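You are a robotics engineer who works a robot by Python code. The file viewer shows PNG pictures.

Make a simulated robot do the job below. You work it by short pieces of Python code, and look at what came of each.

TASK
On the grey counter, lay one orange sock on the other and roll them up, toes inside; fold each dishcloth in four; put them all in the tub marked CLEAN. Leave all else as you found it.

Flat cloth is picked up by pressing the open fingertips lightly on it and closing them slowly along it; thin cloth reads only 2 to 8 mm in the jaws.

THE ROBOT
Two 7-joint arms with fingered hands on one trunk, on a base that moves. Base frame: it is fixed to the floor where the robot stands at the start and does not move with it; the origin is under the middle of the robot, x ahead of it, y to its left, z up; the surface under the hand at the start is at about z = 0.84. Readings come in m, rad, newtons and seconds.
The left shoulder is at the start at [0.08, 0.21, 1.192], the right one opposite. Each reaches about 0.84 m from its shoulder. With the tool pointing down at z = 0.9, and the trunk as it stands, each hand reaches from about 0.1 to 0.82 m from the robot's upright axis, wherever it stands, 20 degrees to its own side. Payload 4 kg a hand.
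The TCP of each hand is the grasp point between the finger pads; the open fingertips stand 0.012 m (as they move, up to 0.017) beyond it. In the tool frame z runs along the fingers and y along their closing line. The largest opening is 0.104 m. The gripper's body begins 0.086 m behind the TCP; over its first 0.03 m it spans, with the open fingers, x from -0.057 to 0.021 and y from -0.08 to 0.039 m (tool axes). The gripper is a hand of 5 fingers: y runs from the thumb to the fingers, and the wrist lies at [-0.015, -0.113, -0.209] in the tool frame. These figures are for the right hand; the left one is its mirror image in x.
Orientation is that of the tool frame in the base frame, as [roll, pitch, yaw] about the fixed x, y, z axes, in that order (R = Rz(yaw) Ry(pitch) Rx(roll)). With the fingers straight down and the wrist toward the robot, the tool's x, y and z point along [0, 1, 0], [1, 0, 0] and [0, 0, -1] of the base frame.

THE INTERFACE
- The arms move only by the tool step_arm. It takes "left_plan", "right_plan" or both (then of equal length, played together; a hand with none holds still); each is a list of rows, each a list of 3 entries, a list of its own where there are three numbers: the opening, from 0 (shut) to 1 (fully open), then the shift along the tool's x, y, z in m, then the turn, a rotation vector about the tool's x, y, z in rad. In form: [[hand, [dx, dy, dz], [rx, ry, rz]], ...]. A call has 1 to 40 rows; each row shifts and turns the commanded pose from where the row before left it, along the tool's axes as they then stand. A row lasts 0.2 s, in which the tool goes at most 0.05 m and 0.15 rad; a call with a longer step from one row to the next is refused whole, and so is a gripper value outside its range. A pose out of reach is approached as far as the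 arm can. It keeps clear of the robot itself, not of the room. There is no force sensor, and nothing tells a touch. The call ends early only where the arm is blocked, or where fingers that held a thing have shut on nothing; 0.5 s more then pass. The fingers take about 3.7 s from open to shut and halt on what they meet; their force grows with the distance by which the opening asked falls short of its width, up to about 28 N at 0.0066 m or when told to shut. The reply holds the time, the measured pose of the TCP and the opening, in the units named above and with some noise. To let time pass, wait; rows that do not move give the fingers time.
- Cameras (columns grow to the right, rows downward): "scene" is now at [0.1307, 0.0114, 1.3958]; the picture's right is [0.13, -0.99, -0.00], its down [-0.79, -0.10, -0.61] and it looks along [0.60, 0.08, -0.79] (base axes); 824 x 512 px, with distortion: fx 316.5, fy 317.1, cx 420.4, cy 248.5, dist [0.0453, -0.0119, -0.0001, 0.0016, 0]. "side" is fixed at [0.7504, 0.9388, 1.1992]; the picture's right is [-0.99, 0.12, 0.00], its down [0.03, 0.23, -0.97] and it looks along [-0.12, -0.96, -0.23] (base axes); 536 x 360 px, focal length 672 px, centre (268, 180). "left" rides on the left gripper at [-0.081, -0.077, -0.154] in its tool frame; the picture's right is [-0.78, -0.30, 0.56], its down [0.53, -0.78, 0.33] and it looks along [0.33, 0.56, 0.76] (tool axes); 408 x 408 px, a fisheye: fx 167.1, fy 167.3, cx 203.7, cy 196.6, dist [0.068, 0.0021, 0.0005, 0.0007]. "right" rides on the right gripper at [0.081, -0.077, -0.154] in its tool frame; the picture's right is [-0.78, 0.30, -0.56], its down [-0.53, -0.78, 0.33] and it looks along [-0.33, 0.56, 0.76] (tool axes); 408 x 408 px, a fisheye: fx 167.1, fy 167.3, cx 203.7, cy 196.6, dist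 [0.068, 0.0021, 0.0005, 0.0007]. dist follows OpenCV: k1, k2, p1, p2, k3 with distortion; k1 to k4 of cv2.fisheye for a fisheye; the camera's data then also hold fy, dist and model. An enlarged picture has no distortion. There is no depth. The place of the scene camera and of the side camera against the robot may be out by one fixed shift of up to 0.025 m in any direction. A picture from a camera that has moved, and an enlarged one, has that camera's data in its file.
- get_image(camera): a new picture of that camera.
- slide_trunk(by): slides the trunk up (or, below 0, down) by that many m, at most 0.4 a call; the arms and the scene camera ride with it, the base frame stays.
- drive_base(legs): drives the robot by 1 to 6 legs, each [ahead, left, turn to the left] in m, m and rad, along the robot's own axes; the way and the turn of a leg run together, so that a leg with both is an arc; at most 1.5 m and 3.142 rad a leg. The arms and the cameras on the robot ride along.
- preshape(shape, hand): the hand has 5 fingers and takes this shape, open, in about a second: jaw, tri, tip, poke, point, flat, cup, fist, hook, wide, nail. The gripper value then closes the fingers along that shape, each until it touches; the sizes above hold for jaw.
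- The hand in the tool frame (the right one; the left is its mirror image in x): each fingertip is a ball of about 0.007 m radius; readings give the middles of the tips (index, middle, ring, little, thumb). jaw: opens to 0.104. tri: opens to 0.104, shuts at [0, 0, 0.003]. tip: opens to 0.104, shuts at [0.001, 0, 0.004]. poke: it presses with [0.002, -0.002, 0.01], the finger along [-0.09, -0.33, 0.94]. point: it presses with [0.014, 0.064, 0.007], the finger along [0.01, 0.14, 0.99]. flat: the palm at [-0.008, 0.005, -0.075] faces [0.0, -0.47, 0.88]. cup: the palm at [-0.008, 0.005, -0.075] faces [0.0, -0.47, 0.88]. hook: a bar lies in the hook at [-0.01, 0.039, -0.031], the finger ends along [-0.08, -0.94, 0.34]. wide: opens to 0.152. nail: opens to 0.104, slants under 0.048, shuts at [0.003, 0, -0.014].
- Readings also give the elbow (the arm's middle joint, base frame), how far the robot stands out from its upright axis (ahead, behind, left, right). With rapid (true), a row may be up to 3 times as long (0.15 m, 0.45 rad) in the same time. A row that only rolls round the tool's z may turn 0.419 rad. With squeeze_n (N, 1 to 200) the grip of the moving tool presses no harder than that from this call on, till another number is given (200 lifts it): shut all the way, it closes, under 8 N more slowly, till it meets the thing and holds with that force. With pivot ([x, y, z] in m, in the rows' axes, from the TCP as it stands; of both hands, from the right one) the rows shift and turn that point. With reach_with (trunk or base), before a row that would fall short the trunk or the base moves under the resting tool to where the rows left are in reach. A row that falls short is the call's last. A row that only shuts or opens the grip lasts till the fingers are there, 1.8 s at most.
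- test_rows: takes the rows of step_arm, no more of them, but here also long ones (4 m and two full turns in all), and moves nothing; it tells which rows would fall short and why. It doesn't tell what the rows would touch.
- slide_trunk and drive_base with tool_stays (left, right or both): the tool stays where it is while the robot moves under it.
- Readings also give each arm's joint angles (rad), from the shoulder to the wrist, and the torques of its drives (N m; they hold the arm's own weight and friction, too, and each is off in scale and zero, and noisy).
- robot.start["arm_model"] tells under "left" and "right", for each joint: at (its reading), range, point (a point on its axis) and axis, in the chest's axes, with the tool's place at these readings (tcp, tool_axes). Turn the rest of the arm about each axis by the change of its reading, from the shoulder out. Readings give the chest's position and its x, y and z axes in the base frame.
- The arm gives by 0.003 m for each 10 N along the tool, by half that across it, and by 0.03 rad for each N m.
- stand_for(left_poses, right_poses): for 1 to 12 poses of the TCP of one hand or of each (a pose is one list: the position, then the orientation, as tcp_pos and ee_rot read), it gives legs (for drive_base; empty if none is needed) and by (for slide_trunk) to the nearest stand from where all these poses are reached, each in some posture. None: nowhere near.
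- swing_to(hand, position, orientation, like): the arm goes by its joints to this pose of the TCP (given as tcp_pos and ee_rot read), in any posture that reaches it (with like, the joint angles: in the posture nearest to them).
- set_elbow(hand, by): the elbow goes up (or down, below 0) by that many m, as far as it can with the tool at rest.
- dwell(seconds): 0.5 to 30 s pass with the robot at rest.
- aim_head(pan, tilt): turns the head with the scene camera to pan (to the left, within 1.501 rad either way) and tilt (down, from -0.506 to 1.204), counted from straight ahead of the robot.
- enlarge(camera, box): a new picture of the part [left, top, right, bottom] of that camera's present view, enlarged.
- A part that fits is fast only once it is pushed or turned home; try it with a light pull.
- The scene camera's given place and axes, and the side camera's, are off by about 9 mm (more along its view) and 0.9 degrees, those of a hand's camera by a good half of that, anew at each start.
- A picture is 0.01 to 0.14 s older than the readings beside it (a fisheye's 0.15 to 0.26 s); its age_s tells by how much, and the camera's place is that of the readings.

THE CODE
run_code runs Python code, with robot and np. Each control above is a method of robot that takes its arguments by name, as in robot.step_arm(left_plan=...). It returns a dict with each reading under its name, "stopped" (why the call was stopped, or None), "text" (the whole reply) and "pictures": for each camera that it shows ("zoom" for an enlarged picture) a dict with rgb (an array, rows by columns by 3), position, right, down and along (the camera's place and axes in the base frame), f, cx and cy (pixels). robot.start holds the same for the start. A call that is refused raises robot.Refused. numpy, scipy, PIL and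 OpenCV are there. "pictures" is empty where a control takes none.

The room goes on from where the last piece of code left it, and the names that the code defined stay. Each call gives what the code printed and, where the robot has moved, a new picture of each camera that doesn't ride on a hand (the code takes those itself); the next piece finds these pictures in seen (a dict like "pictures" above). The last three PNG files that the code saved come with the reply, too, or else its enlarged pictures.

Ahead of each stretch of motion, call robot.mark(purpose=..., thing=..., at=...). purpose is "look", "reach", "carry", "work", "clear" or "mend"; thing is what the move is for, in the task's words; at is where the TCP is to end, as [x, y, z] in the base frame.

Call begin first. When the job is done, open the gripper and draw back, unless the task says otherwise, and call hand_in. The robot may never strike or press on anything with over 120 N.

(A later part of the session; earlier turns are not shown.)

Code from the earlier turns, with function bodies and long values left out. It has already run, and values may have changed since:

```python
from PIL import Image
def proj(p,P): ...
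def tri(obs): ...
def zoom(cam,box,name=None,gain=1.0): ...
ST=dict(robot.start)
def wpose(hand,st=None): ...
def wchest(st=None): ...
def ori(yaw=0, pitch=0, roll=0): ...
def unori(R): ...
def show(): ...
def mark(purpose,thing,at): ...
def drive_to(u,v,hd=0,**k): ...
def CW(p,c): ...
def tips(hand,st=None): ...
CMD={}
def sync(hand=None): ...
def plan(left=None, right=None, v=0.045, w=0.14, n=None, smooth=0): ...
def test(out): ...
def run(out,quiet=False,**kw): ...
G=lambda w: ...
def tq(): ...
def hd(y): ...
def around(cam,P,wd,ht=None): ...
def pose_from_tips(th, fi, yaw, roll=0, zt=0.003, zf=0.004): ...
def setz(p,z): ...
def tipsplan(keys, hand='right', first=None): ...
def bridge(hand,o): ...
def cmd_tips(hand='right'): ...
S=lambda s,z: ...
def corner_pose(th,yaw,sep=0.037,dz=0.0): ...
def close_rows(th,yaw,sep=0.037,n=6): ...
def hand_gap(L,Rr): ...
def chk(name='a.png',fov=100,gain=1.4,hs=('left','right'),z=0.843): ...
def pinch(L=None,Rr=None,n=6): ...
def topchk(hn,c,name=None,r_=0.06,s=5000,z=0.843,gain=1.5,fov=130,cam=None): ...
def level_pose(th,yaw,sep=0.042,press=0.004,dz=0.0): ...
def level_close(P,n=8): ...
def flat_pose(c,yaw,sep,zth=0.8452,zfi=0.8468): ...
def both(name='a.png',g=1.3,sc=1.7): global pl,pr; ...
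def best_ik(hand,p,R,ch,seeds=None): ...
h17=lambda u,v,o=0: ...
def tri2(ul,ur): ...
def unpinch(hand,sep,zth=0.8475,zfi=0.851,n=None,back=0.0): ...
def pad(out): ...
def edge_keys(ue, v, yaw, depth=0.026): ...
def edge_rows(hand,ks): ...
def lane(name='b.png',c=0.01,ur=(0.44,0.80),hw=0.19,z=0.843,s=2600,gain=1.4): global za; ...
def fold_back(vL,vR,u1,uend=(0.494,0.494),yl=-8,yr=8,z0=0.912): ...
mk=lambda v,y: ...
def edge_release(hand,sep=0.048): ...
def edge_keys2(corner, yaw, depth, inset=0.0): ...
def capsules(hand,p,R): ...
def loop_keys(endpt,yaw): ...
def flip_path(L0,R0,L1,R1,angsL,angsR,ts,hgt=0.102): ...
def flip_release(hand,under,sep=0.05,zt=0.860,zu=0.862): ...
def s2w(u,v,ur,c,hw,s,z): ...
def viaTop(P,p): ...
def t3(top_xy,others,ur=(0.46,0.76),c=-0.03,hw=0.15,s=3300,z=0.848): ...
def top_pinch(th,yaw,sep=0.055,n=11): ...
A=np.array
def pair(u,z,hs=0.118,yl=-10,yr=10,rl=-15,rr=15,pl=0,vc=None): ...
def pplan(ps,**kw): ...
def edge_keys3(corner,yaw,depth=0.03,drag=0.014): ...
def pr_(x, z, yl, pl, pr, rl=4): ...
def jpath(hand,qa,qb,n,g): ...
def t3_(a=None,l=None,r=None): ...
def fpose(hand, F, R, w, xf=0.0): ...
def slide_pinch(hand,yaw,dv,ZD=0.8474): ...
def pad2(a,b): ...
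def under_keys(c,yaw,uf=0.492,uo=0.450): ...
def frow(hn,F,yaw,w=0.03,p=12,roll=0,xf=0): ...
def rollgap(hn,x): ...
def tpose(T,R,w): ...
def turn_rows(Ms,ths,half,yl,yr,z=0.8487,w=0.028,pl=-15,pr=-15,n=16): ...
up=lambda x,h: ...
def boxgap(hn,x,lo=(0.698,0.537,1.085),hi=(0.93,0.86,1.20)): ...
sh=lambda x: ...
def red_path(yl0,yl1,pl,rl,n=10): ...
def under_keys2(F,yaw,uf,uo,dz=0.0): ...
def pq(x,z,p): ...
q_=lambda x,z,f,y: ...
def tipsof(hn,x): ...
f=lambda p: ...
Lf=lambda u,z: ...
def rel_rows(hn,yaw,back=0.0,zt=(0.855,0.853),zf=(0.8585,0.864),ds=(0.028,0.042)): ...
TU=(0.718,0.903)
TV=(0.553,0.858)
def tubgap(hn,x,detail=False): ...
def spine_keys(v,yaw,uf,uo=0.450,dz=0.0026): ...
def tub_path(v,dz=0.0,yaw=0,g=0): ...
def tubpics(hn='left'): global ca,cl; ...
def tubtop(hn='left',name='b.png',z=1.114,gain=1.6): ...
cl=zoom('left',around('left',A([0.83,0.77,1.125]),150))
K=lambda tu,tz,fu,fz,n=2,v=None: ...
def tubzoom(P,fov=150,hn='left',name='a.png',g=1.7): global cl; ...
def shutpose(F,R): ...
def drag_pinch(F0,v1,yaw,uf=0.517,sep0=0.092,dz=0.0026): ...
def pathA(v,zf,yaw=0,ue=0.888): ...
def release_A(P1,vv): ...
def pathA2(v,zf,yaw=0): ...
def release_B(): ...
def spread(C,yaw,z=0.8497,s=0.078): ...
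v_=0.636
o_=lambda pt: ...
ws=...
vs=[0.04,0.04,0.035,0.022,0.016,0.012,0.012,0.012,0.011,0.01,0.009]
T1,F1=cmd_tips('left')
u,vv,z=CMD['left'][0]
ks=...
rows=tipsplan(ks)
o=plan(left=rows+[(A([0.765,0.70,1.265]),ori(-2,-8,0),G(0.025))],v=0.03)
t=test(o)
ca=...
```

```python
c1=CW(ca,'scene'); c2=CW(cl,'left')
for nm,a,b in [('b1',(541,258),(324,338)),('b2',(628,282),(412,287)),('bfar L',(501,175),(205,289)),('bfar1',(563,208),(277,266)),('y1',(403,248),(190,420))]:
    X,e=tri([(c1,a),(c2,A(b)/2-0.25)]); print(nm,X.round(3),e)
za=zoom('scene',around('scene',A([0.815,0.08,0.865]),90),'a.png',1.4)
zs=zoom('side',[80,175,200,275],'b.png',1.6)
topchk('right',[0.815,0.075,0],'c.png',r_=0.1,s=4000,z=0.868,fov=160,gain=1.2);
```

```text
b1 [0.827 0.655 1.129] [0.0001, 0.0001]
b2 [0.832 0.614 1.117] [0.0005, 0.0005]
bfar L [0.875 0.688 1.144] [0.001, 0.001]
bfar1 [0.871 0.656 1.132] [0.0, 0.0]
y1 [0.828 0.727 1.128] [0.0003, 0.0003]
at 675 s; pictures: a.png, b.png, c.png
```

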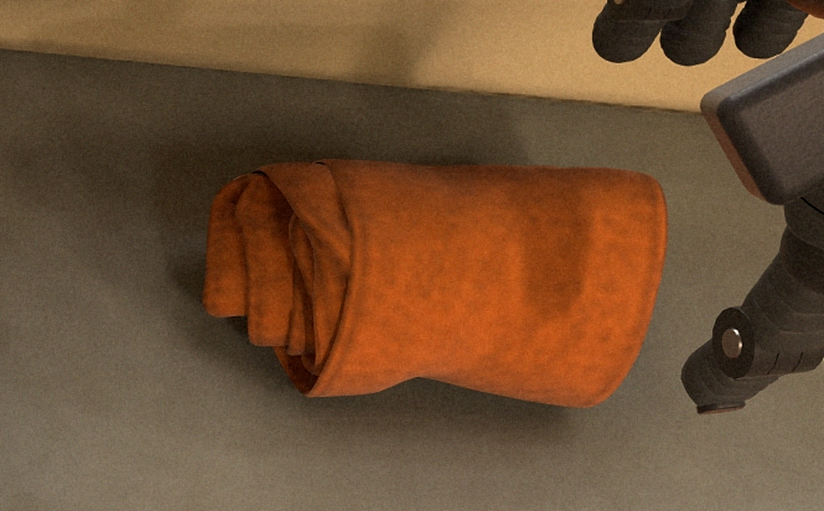

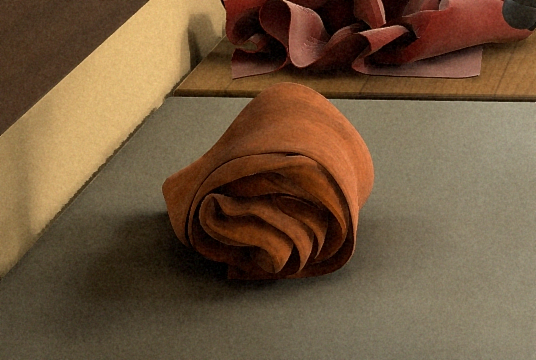

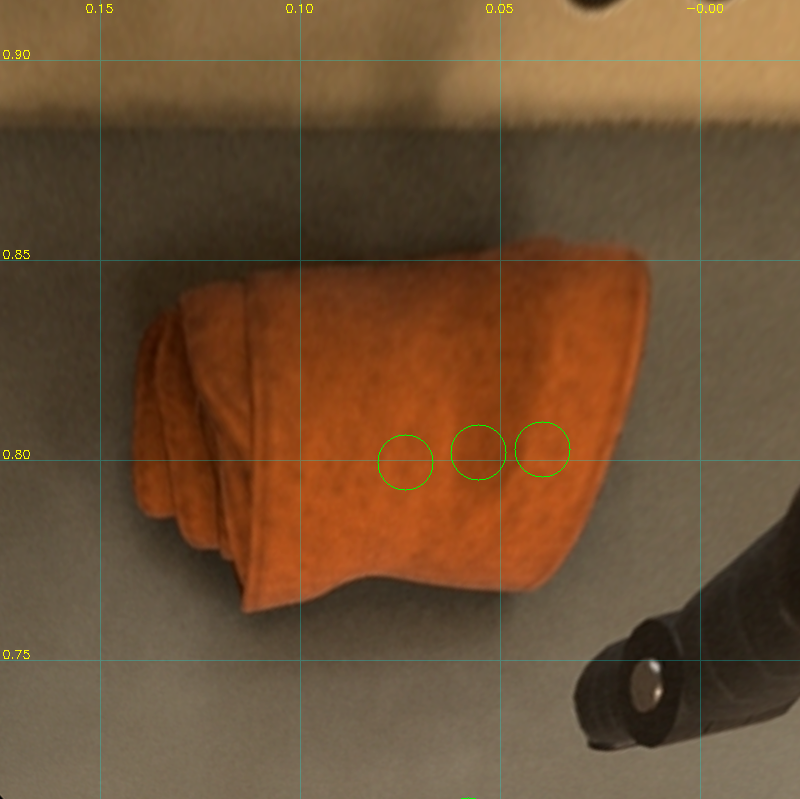

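```python
ch=wchest(); seeds=[[0.3,1.2,-1.2,0.8,0.8,-0.9,0.6],[0.0,1.4,-1.0,0.7,0.8,-1.0,0.8],[-0.3,1.0,-1.2,0.8,0.5,-0.8,1.0]]
for db in [(0,0),(0.06,0.03),(0.10,0.035)]:
    c2=(ch[0]+[db[0],db[1],0],ch[1]); print(db)
    for yw,pt in [(10,-15),(25,-15),(40,-15),(25,-22),(40,-22)]:
        p=A([0.815,0.635,1.147]); R=ori(yw,pt,0); e,q,m=best_ik('right',p,R,c2,seeds); e2,q2,m2=best_ik('right',p+[0,-0.02,0.11],R,c2,seeds)
        print(' ',yw,pt,round(e,4),q.round(2),round(e2,4),round(q2[3],2),tubgap('right',(p,R,G(0.075)),True) if db==(0,0) else '')
print(ST['text'][-700:] if 'text' in ST else list(ST.keys()))
```

```text
(0, 0)
  10 -15 0.0377 [-0.66  1.62 -1.17  0.04  0.62 -0.81  0.73] 0.0408 0.04 {'front': 0.016, 'back': 0.022, 'right': 0.025, 'left': 0.166, 'wall': 0.031, 'shelf': 0.012}
  25 -15 0.0289 [-0.6   1.62 -1.02  0.04  0.78 -0.71  0.31] 0.0332 0.04 {'front': 0.021, 'back': 0.016, 'right': 0.03, 'left': 0.181, 'wall': 0.024, 'shelf': 0.012}
  40 -15 0.0314 [-0.54  1.62 -0.79  0.04  0.93 -0.7  -0.18] 0.0365 0.04 {'front': 0.03, 'back': 0.013, 'right': 0.023, 'left': 0.172, 'wall': 0.02, 'shelf': 0.012}
  25 -22 0.0116 [-0.61  1.6  -1.01  0.04  0.7  -0.6   0.37] 0.0137 0.04 {'front': 0.015, 'back': 0.022, 'right': 0.029, 'left': 0.184, 'wall': 0.029, 'shelf': 0.007}
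  40 -22 0.0141 [-0.53  1.59 -0.91  0.04  1.11 -0.58 -0.23] 0.0172 0.04 {'front': 0.025, 'back': 0.017, 'right': 0.019, 'left': 0.177, 'wall': 0.025, 'shelf': 0.007}
(0.06, 0.03)
  10 -15 0.0 [-0.51  1.59 -1.27  0.42  0.65 -1.06  0.87] 0.0001 0.33 
  25 -15 0.0 [-0.4   1.52 -1.08  0.55  0.69 -0.97  0.54] 0.0 0.46 
  40 -15 0.0001 [-0.35  1.5  -0.96  0.52  0.91 -0.9   0.11] 0.0001 0.42 
  25 -22 0.0 [-0.32  1.46 -1.14  0.73  0.57 -0.91  0.7 ] 0.0 0.69 
  40 -22 0.0 [-0.25  1.43 -1.04  0.71  0.86 -0.78  0.24] 0.0 0.66 
(0.1, 0.035)
  10 -15 0.0 [-0.42  1.51 -1.15  0.74  0.48 -1.24  0.96] 0.0 0.68 
  25 -15 0.0 [-0.31  1.47 -1.11  0.84  0.63 -1.1   0.69] 0.0 0.77 
  40 -15 0.0 [-0.24  1.45 -1.04  0.83  0.85 -0.99  0.31] 0.0 0.75 
  25 -22 0.0 [-0.25  1.41 -1.15  0.97  0.5  -1.04  0.81] 0.0 0.94 
  40 -22 0.0 [-0.16  1.4  -1.11  0.97  0.77 -0.87  0.43] 0.0 0.93 
813
right_shape: jaw
right_fingertips: [[0.0064, 0.0463, 0.004], [-0.012, 0.0468, 0.0048], [-0.028, 0.0469, 0.0013], [-0.043, 0.0478, -0.0151], [-0.0004, -0.0483, 0.0026]]
right_joint angles: [0.787, 1.646, -2.292, 1.159, 1.004, -0.098, 1.054]
right_joint torques: [0.35, 15.03, 4.31, -1.72, -0.1, 0.68, -0.07]
right_elbow: [0.348, -0.089, 1.308]
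left joints allow a turn about the tool's z of: [0.873, -1.571]
trunk travel left (down, up): [-0.647, 0.193]
robot x, y, heading: [0.1337, 0.3773, -0.151]
stands out: [0.74, 0.27, 0.48, 0.5]
chest position: [0.1392, 0.378, 1.2728]
chest axes: [[0.9892, -0.1467, -0.0036], [0.1467, 0.9892, 0.0003], [0.0035, -0.0009, 1.0]]
head pan, tilt: [0.131, 0.913]
at 675 s; pictures: none, as the robot has not moved
```

```python
yw=4; d=hd(yw); cv=0.089; Lr=lambda u,z: A([u,cv+(u-0.81)*d[1]/d[0],z])
K0=(Lr(0.756,0.851),Lr(0.861,0.873),yw,0); K1=(Lr(0.771,0.851),Lr(0.851,0.866),yw,5); K2=(Lr(0.785,0.8515),Lr(0.837,0.861),yw,6)
G0=pose_from_tips(*K0[:3]); grip=tipsplan([K0,K1,K2]); print(G0[0],unori(G0[1]),G0[2]*0.104,grip[-1][0],unori(grip[-1][1]),grip[-1][2]*0.104)
H0=(G0[0]+[-0.008,0,0.062],G0[1],G0[2])
oR=plan(right=[H0,up(G0,0.025),G0],v=[0.025,0.018,0.012],smooth=1)['right']
LP=(A([0.47,0.73,1.04]),ori(-12,-5,0),G(0.06))
oL=plan(left=[(A([0.63,0.715,1.24]),ori(-6,-8,0),G(0.04)),LP],v=0.04,smooth=2)['left']
o=pad2(oL,oR); t=test(o); print(t[:50],len(oL),len(oR),min(tubgap('left',x) for x in oL))
def sillgap(hn,x):
    p,R,g=x; h=g*0.052; sx=1 if hn=='right' else -1; f_=lambda v: p+R@(A(v)*[sx,1,1]); C=capsules(hn,p,R)
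    for xx in(0.008,-0.011,-0.028,-0.045): C+=[(f_([xx,0.009+h,0.002]),f_([xx,0.036+0.55*h,-0.035]),0.009),(f_([xx,0.036+0.55*h,-0.035]),f_([xx,0.022,-0.098]),0.013)]
    P=np.concatenate([np.c_[a+(b-a)*np.linspace(0,1,9)[:,None],np.full(9,r_)] for a,b,r_ in C])
    return [round(float((np.linalg.norm(np.maximum(0,np.maximum(A(lo)-P[:,:3],P[:,:3]-A(hi))),axis=1)-P[:,3]).min()),3) for lo,hi in(((0.866,-1,0.998),(1,0.53,1.03)),((0.907,-1,0),(1.2,2,1.0)))]
print([sillgap('right',x) for x in oR])
if t.startswith('every') and min(min(sillgap('right',x)) for x in oR)>0.008:
    mark('reach','orange socks',grip[-1][0]); run(o); show(); print(tips('right').round(3))
    tubzoom([0.812,0.085,0.865],170,hn='right',name='a.png',g=1.3); zoom('side',[80,150,240,275],'b.png',1.6)
```

```text
[0.8082 0.0889 0.8655] [  4.     -12.3385   0.    ] 0.09233097039127901 [0.8108 0.0891 0.8598] [  4.   -11.41   0.  ] 0.037785582080536596
every row is in reach
left fingertips at the last  11 9 0.06
[[0.03, 0.071], [0.017, 0.055], [0.013, 0.041], [0.017, 0.036], [0.024, 0.033], [0.031, 0.031], [0.036, 0.03], [0.042, 0.03], [0.048, 0.03]]
left at [0.4709 0.7309 1.04  ] [-12.   -5.1   0. ] err mm [0.9 0.9 0. ] rot 0.001 w 0.0595 q [ 1.7   0.73 -1.18  2.14  1.03 -1.51 -0.14]
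right at [0.8067 0.087  0.8644] [  3.8 -12.4   0.1] err mm [-1.5 -1.9 -1.1] rot 0.004 w 0.0926 q [ 0.56  1.28 -2.04  0.65  1.62 -0.2   0.17]
left [0.4709 0.7309 1.04  ] [-12.   -5.1   0. ] w 0.0595 q [ 1.7   0.73 -1.18  2.14  1.03 -1.51 -0.14] elb [0.12 0.8  1.04]
right [0.8067 0.087  0.8644] [  3.8 -12.4   0.1] w 0.0926 q [ 0.56  1.28 -2.04  0.65  1.62 -0.2   0.17] elb [0.39 0.01 1.2 ]
base [0.078 0.393] -0.006 chest z 1.2715 t 678.4 stopped None
[[0.859 0.097 0.872]
 [0.86  0.08  0.871]
 [0.861 0.063 0.875]
 [0.858 0.047 0.892]
 [0.755 0.083 0.85 ]]
at 678 s; pictures: scene, side, a.png, b.png
```

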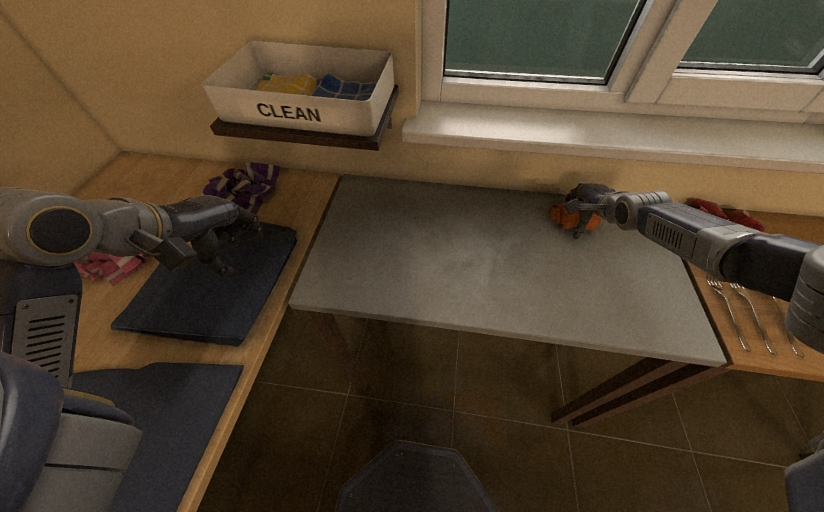

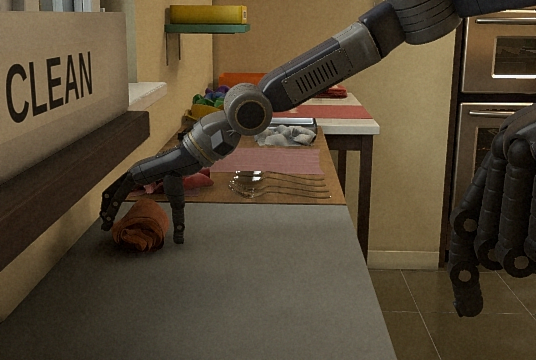

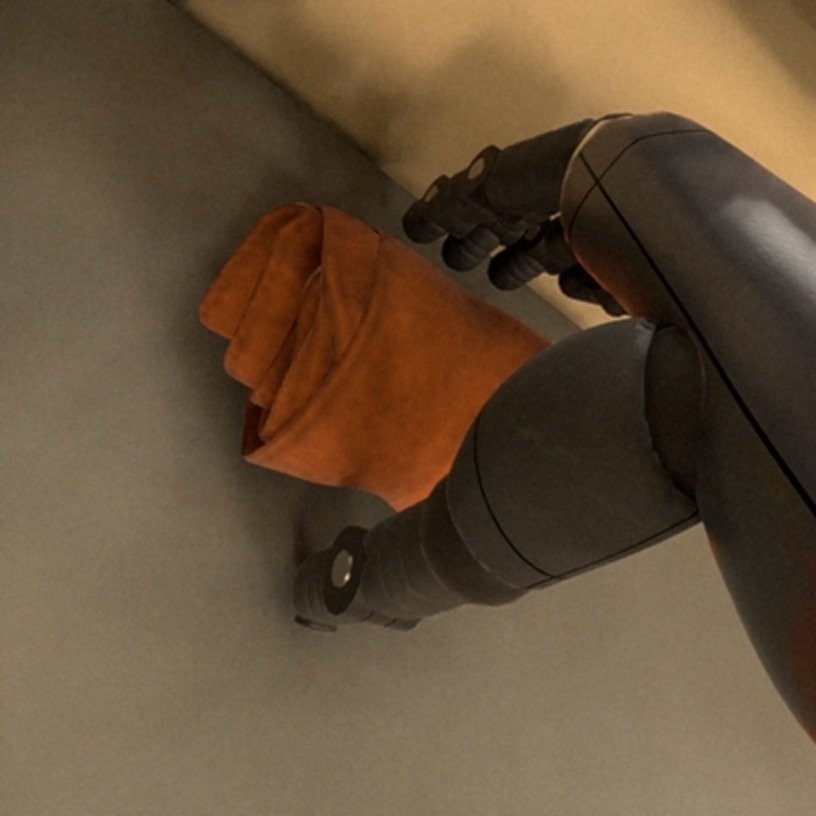

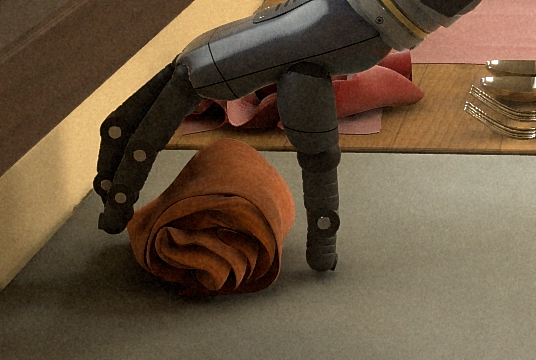

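```python
o=plan(right=grip); print(test(o)[:50]); run(o); print(tips('right').round(3))
a=zoom('side',[80,150,240,275])
mark('carry','orange socks',[0.815,0.635,1.15])
run(plan(right=[up(CMD['right'],0.022)],v=0.007))
b=zoom('side',[80,150,240,275]); Image.fromarray(np.clip(np.hstack([a['rgb'],b['rgb']])*1.6,0,255).astype(np.uint8)).save('b.png')
tubzoom([0.812,0.085,0.88],170,hn='right',name='a.png',g=1.3)
```

```text
every row is in reach
right fingertips at the last
right at [0.8094 0.0864 0.8588] [  3.9 -11.2  -0. ] err mm [-1.4 -2.7 -1. ] rot 0.004 w 0.0387 q [ 0.54  1.25 -1.97  0.6   1.68 -0.24  0.05]
[[0.835 0.094 0.859]
 [0.836 0.077 0.86 ]
 [0.836 0.06  0.864]
 [0.839 0.045 0.876]
 [0.784 0.084 0.851]]
right at [0.8094 0.0866 0.8813] [  3.8 -11.3   0. ] err mm [-1.4 -2.5 -0.5] rot 0.004 w 0.0389 q [ 0.57  1.32 -2.01  0.68  1.62 -0.26  0.17]
at 685 s; pictures: scene, side, b.png, a.png
```

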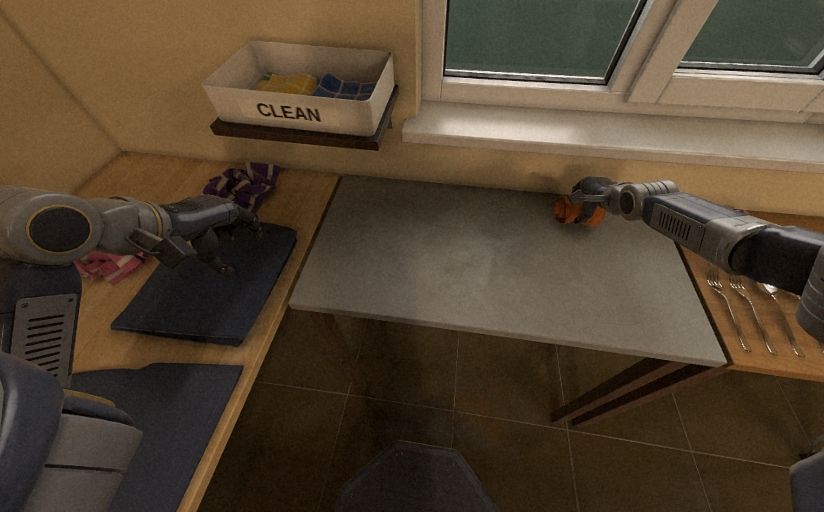

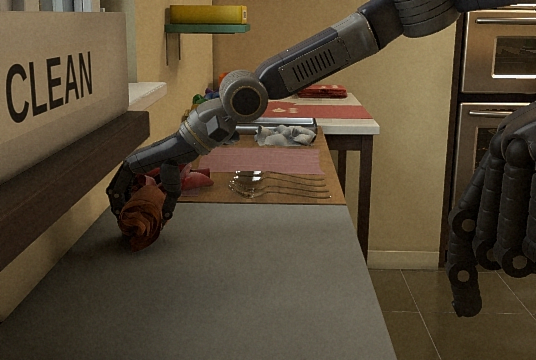

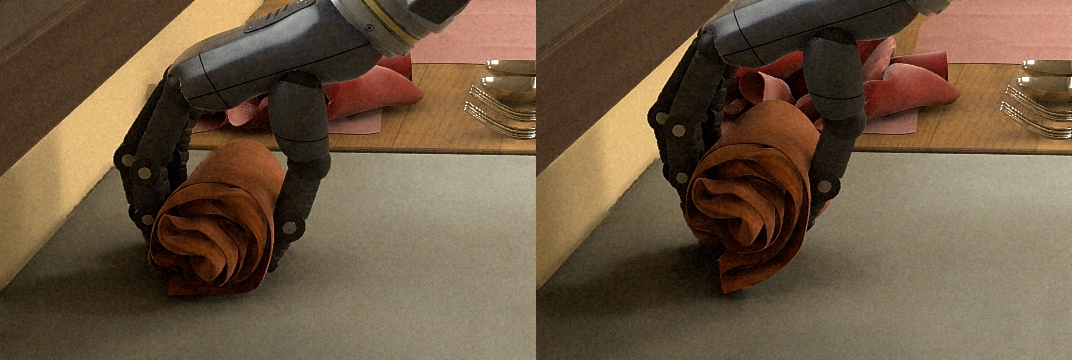

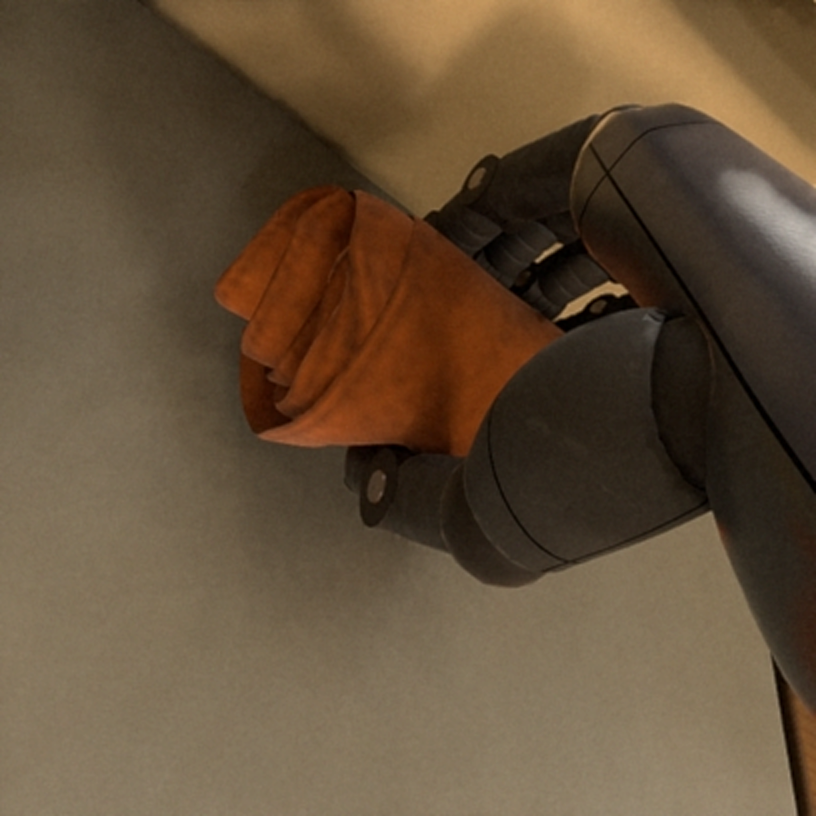

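```python
gS=G(0.034)
ws=[(A([0.795,0.094,0.915]),ori(5,-12,0),gS),(A([0.735,0.14,0.99]),ori(9,-14,0),gS),(A([0.665,0.31,1.17]),ori(18,-15,0),gS)]
o=plan(right=ws,v=[0.012,0.025,0.035],smooth=2); t=test(o); print(t[:50],[sillgap('right',x)[0] for x in o['right']])
if t.startswith('every') and min(min(sillgap('right',x)) for x in o['right'])>0.01:
    run(o); P_=wpose('right')[0]
    tubzoom(P_,170,hn='right',name='a.png',g=1.3); ca=zoom('scene',around('scene',P_,200),'b.png',1.3); show()
```

```text
every row is in reach
right fingertips at the last [0.037, 0.036, 0.035, 0.035, 0.036, 0.041, 0.052, 0.064, 0.075, 0.088, 0.103, 0.118, 0.132, 0.15, 0.168, 0.188, 0.209]
right at [0.6645 0.3065 1.1701] [ 17.7 -15.2   0.1] err mm [-0.5 -3.5  0.1] rot 0.007 w 0.0333 q [ 0.71  1.79 -1.5   1.71  1.12 -0.95  0.91]
left [0.4714 0.7316 1.0402] [-12.  -5.   0.] w 0.0595 q [ 1.7   0.73 -1.18  2.14  1.02 -1.51 -0.14] elb [0.12 0.8  1.04]
right [0.6645 0.3065 1.1701] [ 17.7 -15.2   0.1] w 0.0333 q [ 0.71  1.79 -1.5   1.71  1.12 -0.95  0.91] elb [ 0.37 -0.02  1.34]
base [0.078 0.393] -0.006 chest z 1.2723 t 689.5 stopped None
at 690 s; pictures: scene, side, a.png, b.png
```

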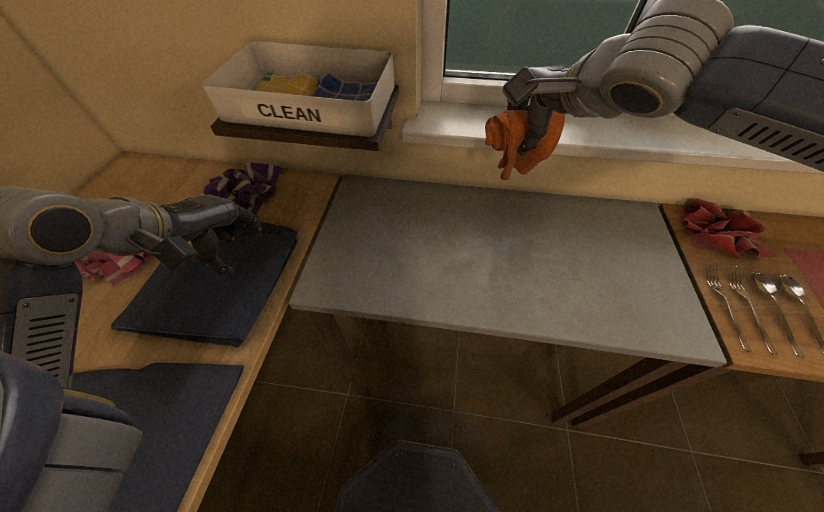

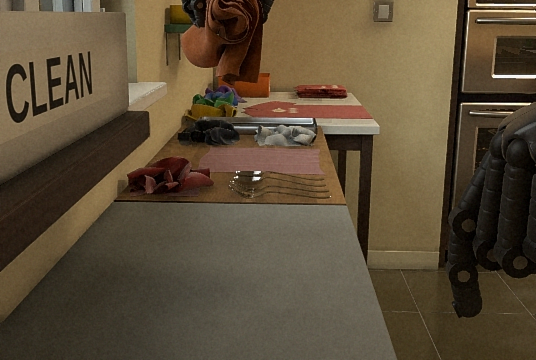

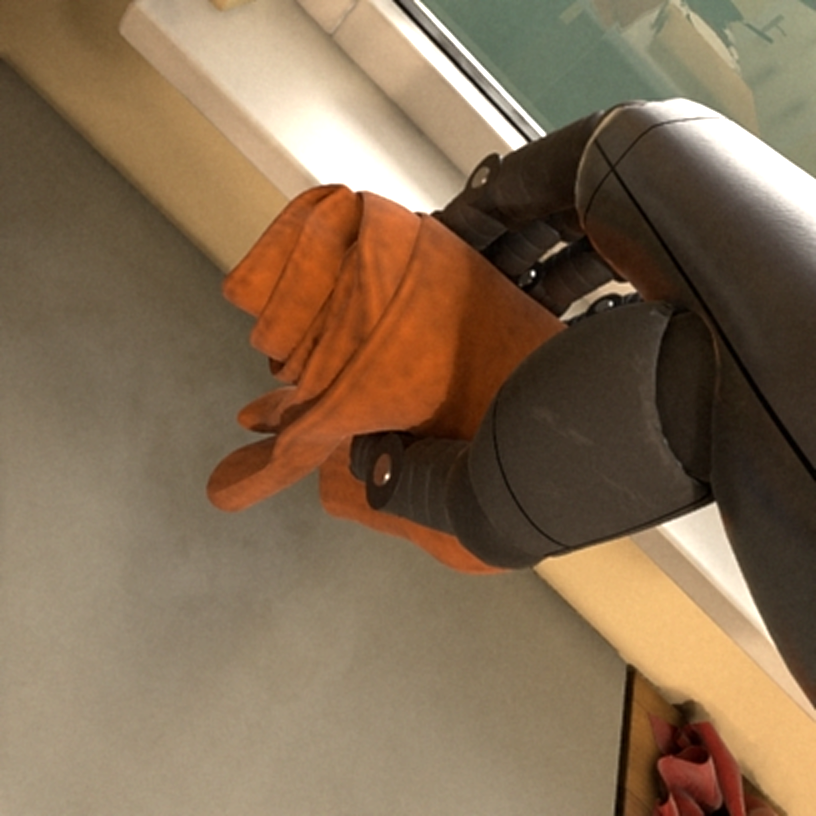

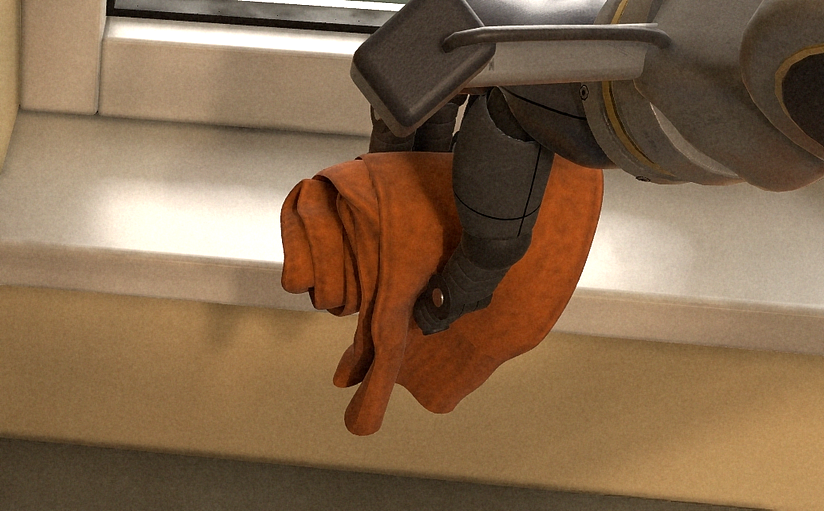

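```python
mark('carry','orange socks',[0.816,0.65,1.145])
r=drive_to(0.172,0.418); sync(); show(); print(r['stopped'])
ca=zoom('scene',[150,10,450,196],'c.png',1.4)
c1=CW(ca,'scene'); uv=proj(c1,A([[TU[0],TV[0],1.18],[TU[0],TV[1],1.18],[TU[1],TV[0],1.18],[TU[1],TV[1],1.18]])); print(uv.round())
yw=6
ws=[(A([0.765,0.47,1.255]),ori(14,-18,0),gS),(A([0.80,0.62,1.275]),ori(9,-22,0),gS),(A([0.845,0.653,1.245]),ori(yw,-26,0),gS),(A([0.857,0.654,1.20]),ori(yw,-27,0),gS),(A([0.853,0.654,1.178]),ori(yw,-25,0),gS),(A([0.836,0.652,1.162]),ori(yw,-19,0),gS),(A([0.821,0.651,1.15]),ori(yw,-14,0),gS),(A([0.815,0.650,1.143]),ori(yw,-12,0),gS)]
vs=[0.035,0.035,0.025,0.016,0.01,0.009,0.008,0.006]
o=plan(right=ws,v=vs,smooth=1); print(len(o['right']),test(o)[:50],[tubgap('right',x) for x in ws],min(hand_gap(CMD['left'],x) for x in o['right']))
```

```text
left [0.563  0.7594 1.0405] [-11.6  -5.    0. ] w 0.0595 q [ 1.7   0.73 -1.18  2.14  1.03 -1.51 -0.14] elb [0.21 0.82 1.04]
right [0.7596 0.3356 1.1706] [ 18.1 -15.2   0.1] w 0.0333 q [ 0.7   1.7  -1.42  1.71  1.07 -1.03  0.86] elb [0.47 0.   1.31]
base [0.173 0.421] 0.007 chest z 1.2722 t 694.4 stopped None
None
[[620. 336.]
 [101. 290.]
 [680. 177.]
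 [251. 146.]]
27 every row is in reach
right fingertips at the last [0.092, 0.063, 0.024, 0.013, 0.012, 0.025, 0.021, 0.015] 0.144
at 695 s; pictures: scene, side, c.png
```

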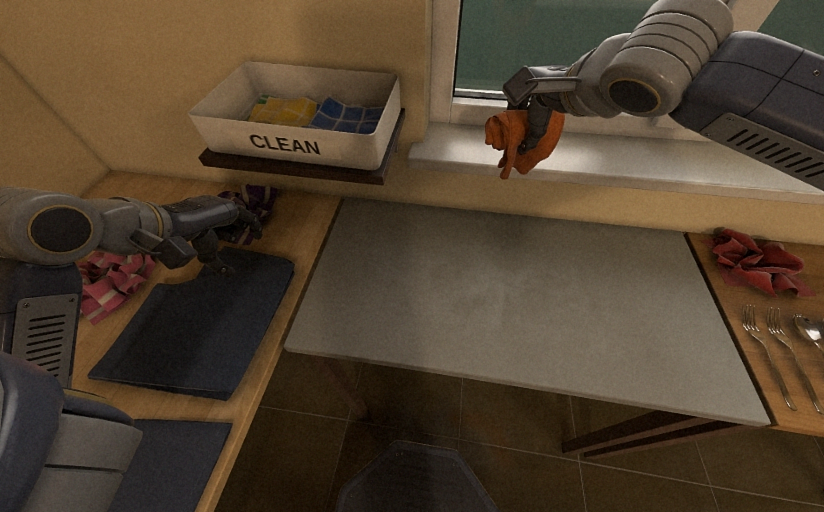

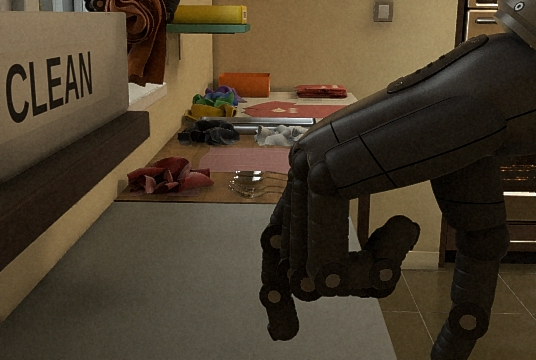

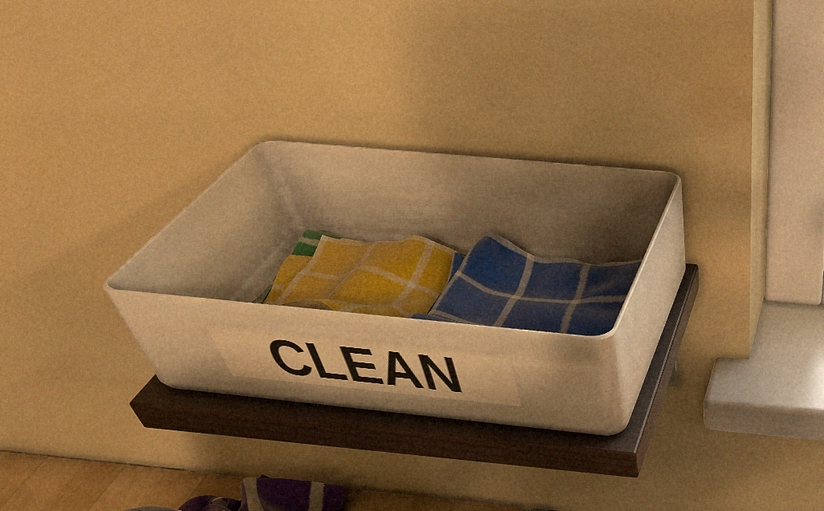

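```python
o=plan(right=ws[:6],v=vs,smooth=1); run(o); show()
tubzoom([0.835,0.655,1.15],170,hn='right',name='a.png',g=1.5); ca=zoom('scene',[270,40,430,140],'c.png',1.4)
```

```text
right at [0.8363 0.6522 1.162 ] [  5.7 -19.1   0.1] err mm [0.3 0.2 0. ] rot 0.005 w 0.0333 q [-0.56  1.67 -1.61  0.44  0.82 -1.08  1.1 ]
left [0.5638 0.7602 1.04  ] [-11.6  -5.   -0.1] w 0.0595 q [ 1.7   0.73 -1.18  2.15  1.02 -1.51 -0.14] elb [0.21 0.82 1.04]
right [0.8363 0.6522 1.162 ] [  5.7 -19.1   0.1] w 0.0333 q [-0.56  1.67 -1.61  0.44  0.82 -1.08  1.1 ] elb [0.52 0.35 1.3 ]
base [0.173 0.421] 0.007 chest z 1.2721 t 700.0 stopped None
at 700 s; pictures: scene, side, a.png, c.png
```

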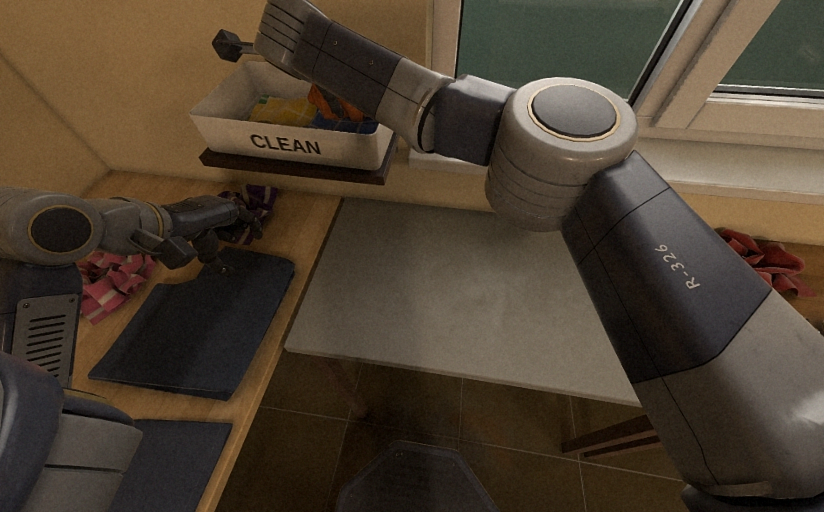

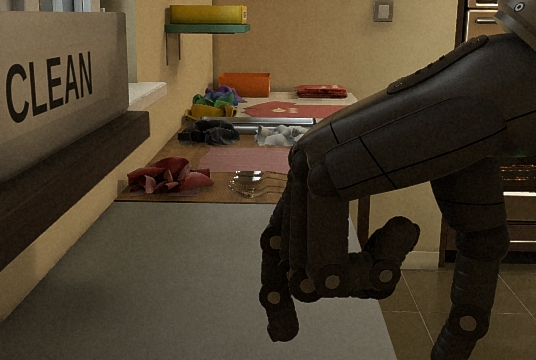

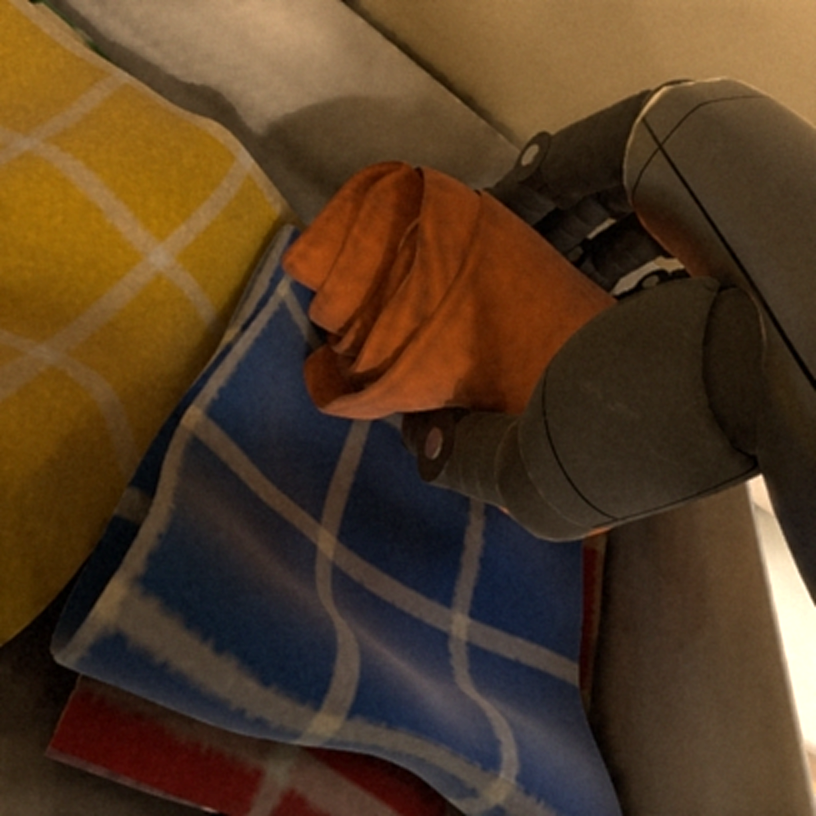

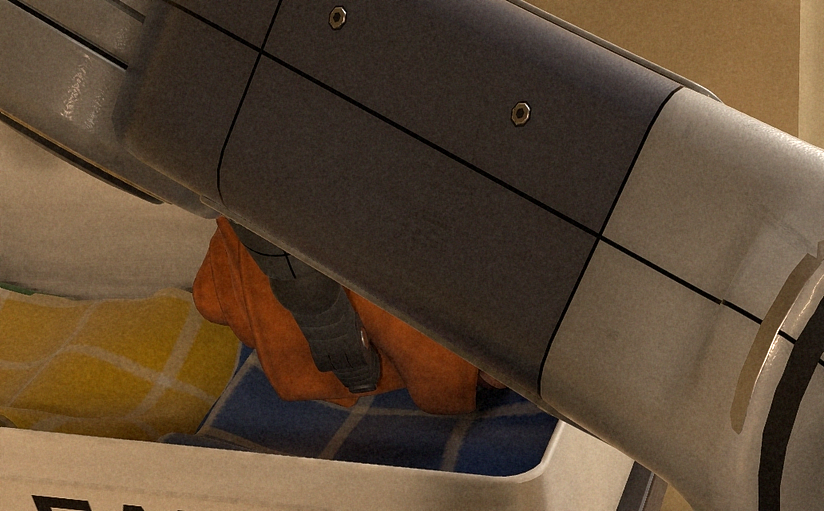

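```python
o=plan(right=[ws[6],(ws[7][0]+[0,0,0.001],ws[7][1],gS)],v=[0.008,0.006]); run(o)
T1,F1=cmd_tips('right'); print(T1,F1); d=hd(6); c=CMD['right'][0]
ks=[(T1,F1,6,0),(T1-d*0.012+[0,0,0.003],F1+d*0.012+[0,0,0.005],6,4),(T1-d*0.025+[0,0,0.012],F1+d*0.024+[0,0,0.020],6,5)]
rows=tipsplan(ks); o=plan(right=rows); t=test(o); print(t[:50],[tubgap('right',x) for x in o['right']],unori(rows[-1][1]),rows[-1][2]*0.104)
if t.startswith('every') and min(tubgap('right',x) for x in o['right'])>0.004:
    mark('clear','orange socks',rows[-1][0]); run(o)
tubzoom([0.815,0.655,1.15],190,hn='right',name='a.png',g=1.5)
```

```text
right at [0.8156 0.6503 1.1443] [  6.1 -12.2  -0.3] err mm [0.6 0.3 0.3] rot 0.006 w 0.0333 q [-0.56  1.66 -1.55  0.43  0.88 -1.15  1.02]
[0.7913 0.6475 1.1359] [0.8392 0.6525 1.1451]
every row is in reach
right fingertips at the last [0.016, 0.017, 0.018, 0.018, 0.019, 0.021, 0.021, 0.019, 0.018, 0.017] [  6.     -10.6275   0.    ] 0.08344984809118185
right at [0.8153 0.65   1.1602] [  6.  -10.4  -0.2] err mm [0.7 0.1 0.2] rot 0.005 w 0.0845 q [-0.6   1.69 -1.52  0.36  0.91 -1.17  0.95]
at 704 s; pictures: scene, side, a.png
```

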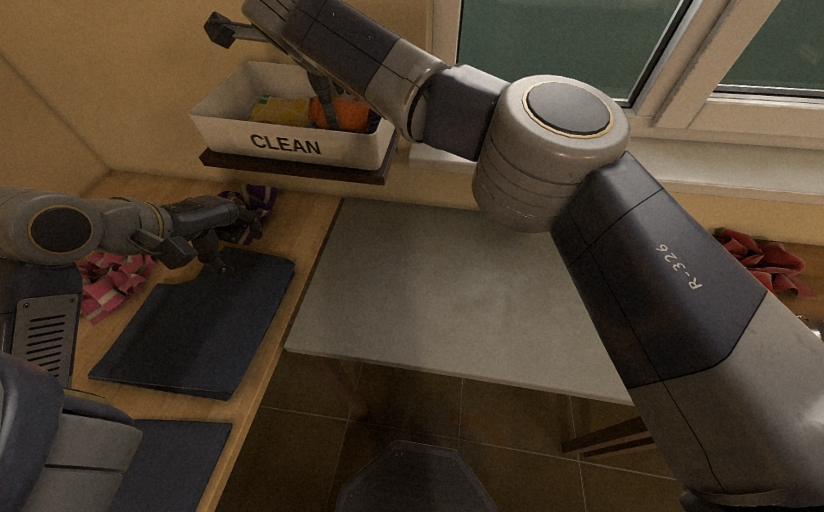

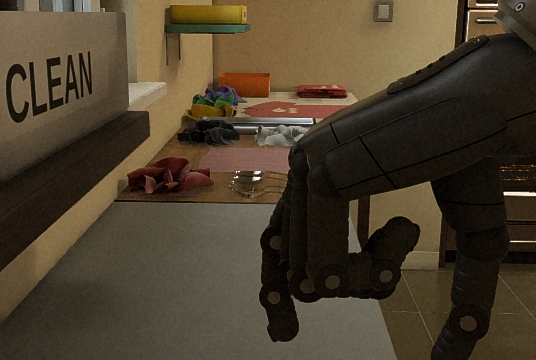

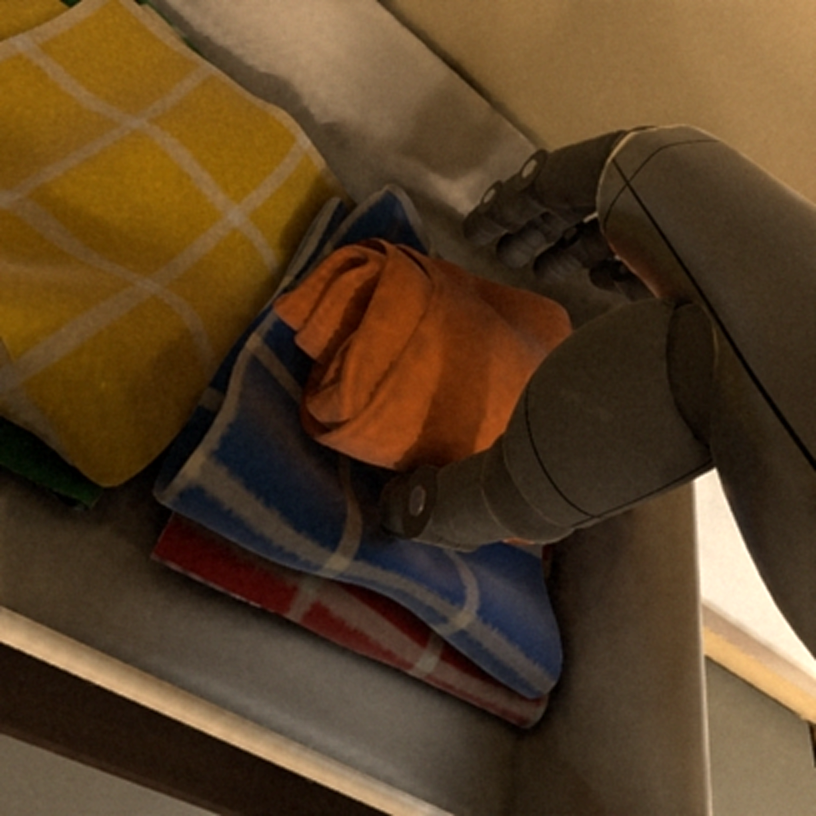

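```python
g=CMD['right'][2]
ws=[(A([0.813,0.65,1.205]),ori(6,-12,0),g),(A([0.79,0.635,1.265]),ori(8,-15,0),G(0.095))]
o=plan(right=ws,v=[0.014,0.03],smooth=1); t=test(o); print(t[:50],[tubgap('right',x) for x in o['right']])
if t.startswith('every'):
    mark('clear','orange socks',ws[-1][0]); run(o)
    tubzoom([0.815,0.70,1.14],150,hn='right',name='a.png',g=1.4); tubtop('right',z=1.135,gain=1.4); tubzoom([0.815,0.655,1.15],75,hn='right',name='c.png',g=1.6)
```

```text
every row is in reach
right fingertips at the last [0.019, 0.024, 0.031, 0.033, 0.037, 0.045, 0.052]
right at [0.7904 0.6356 1.2651] [  7.8 -15.    0. ] err mm [0.4 0.6 0.1] rot 0.003 w 0.0931 q [-0.49  1.87 -1.52  0.6   0.96 -1.31  0.97]
at 710 s; pictures: scene, side, a.png, b.png, c.png
```

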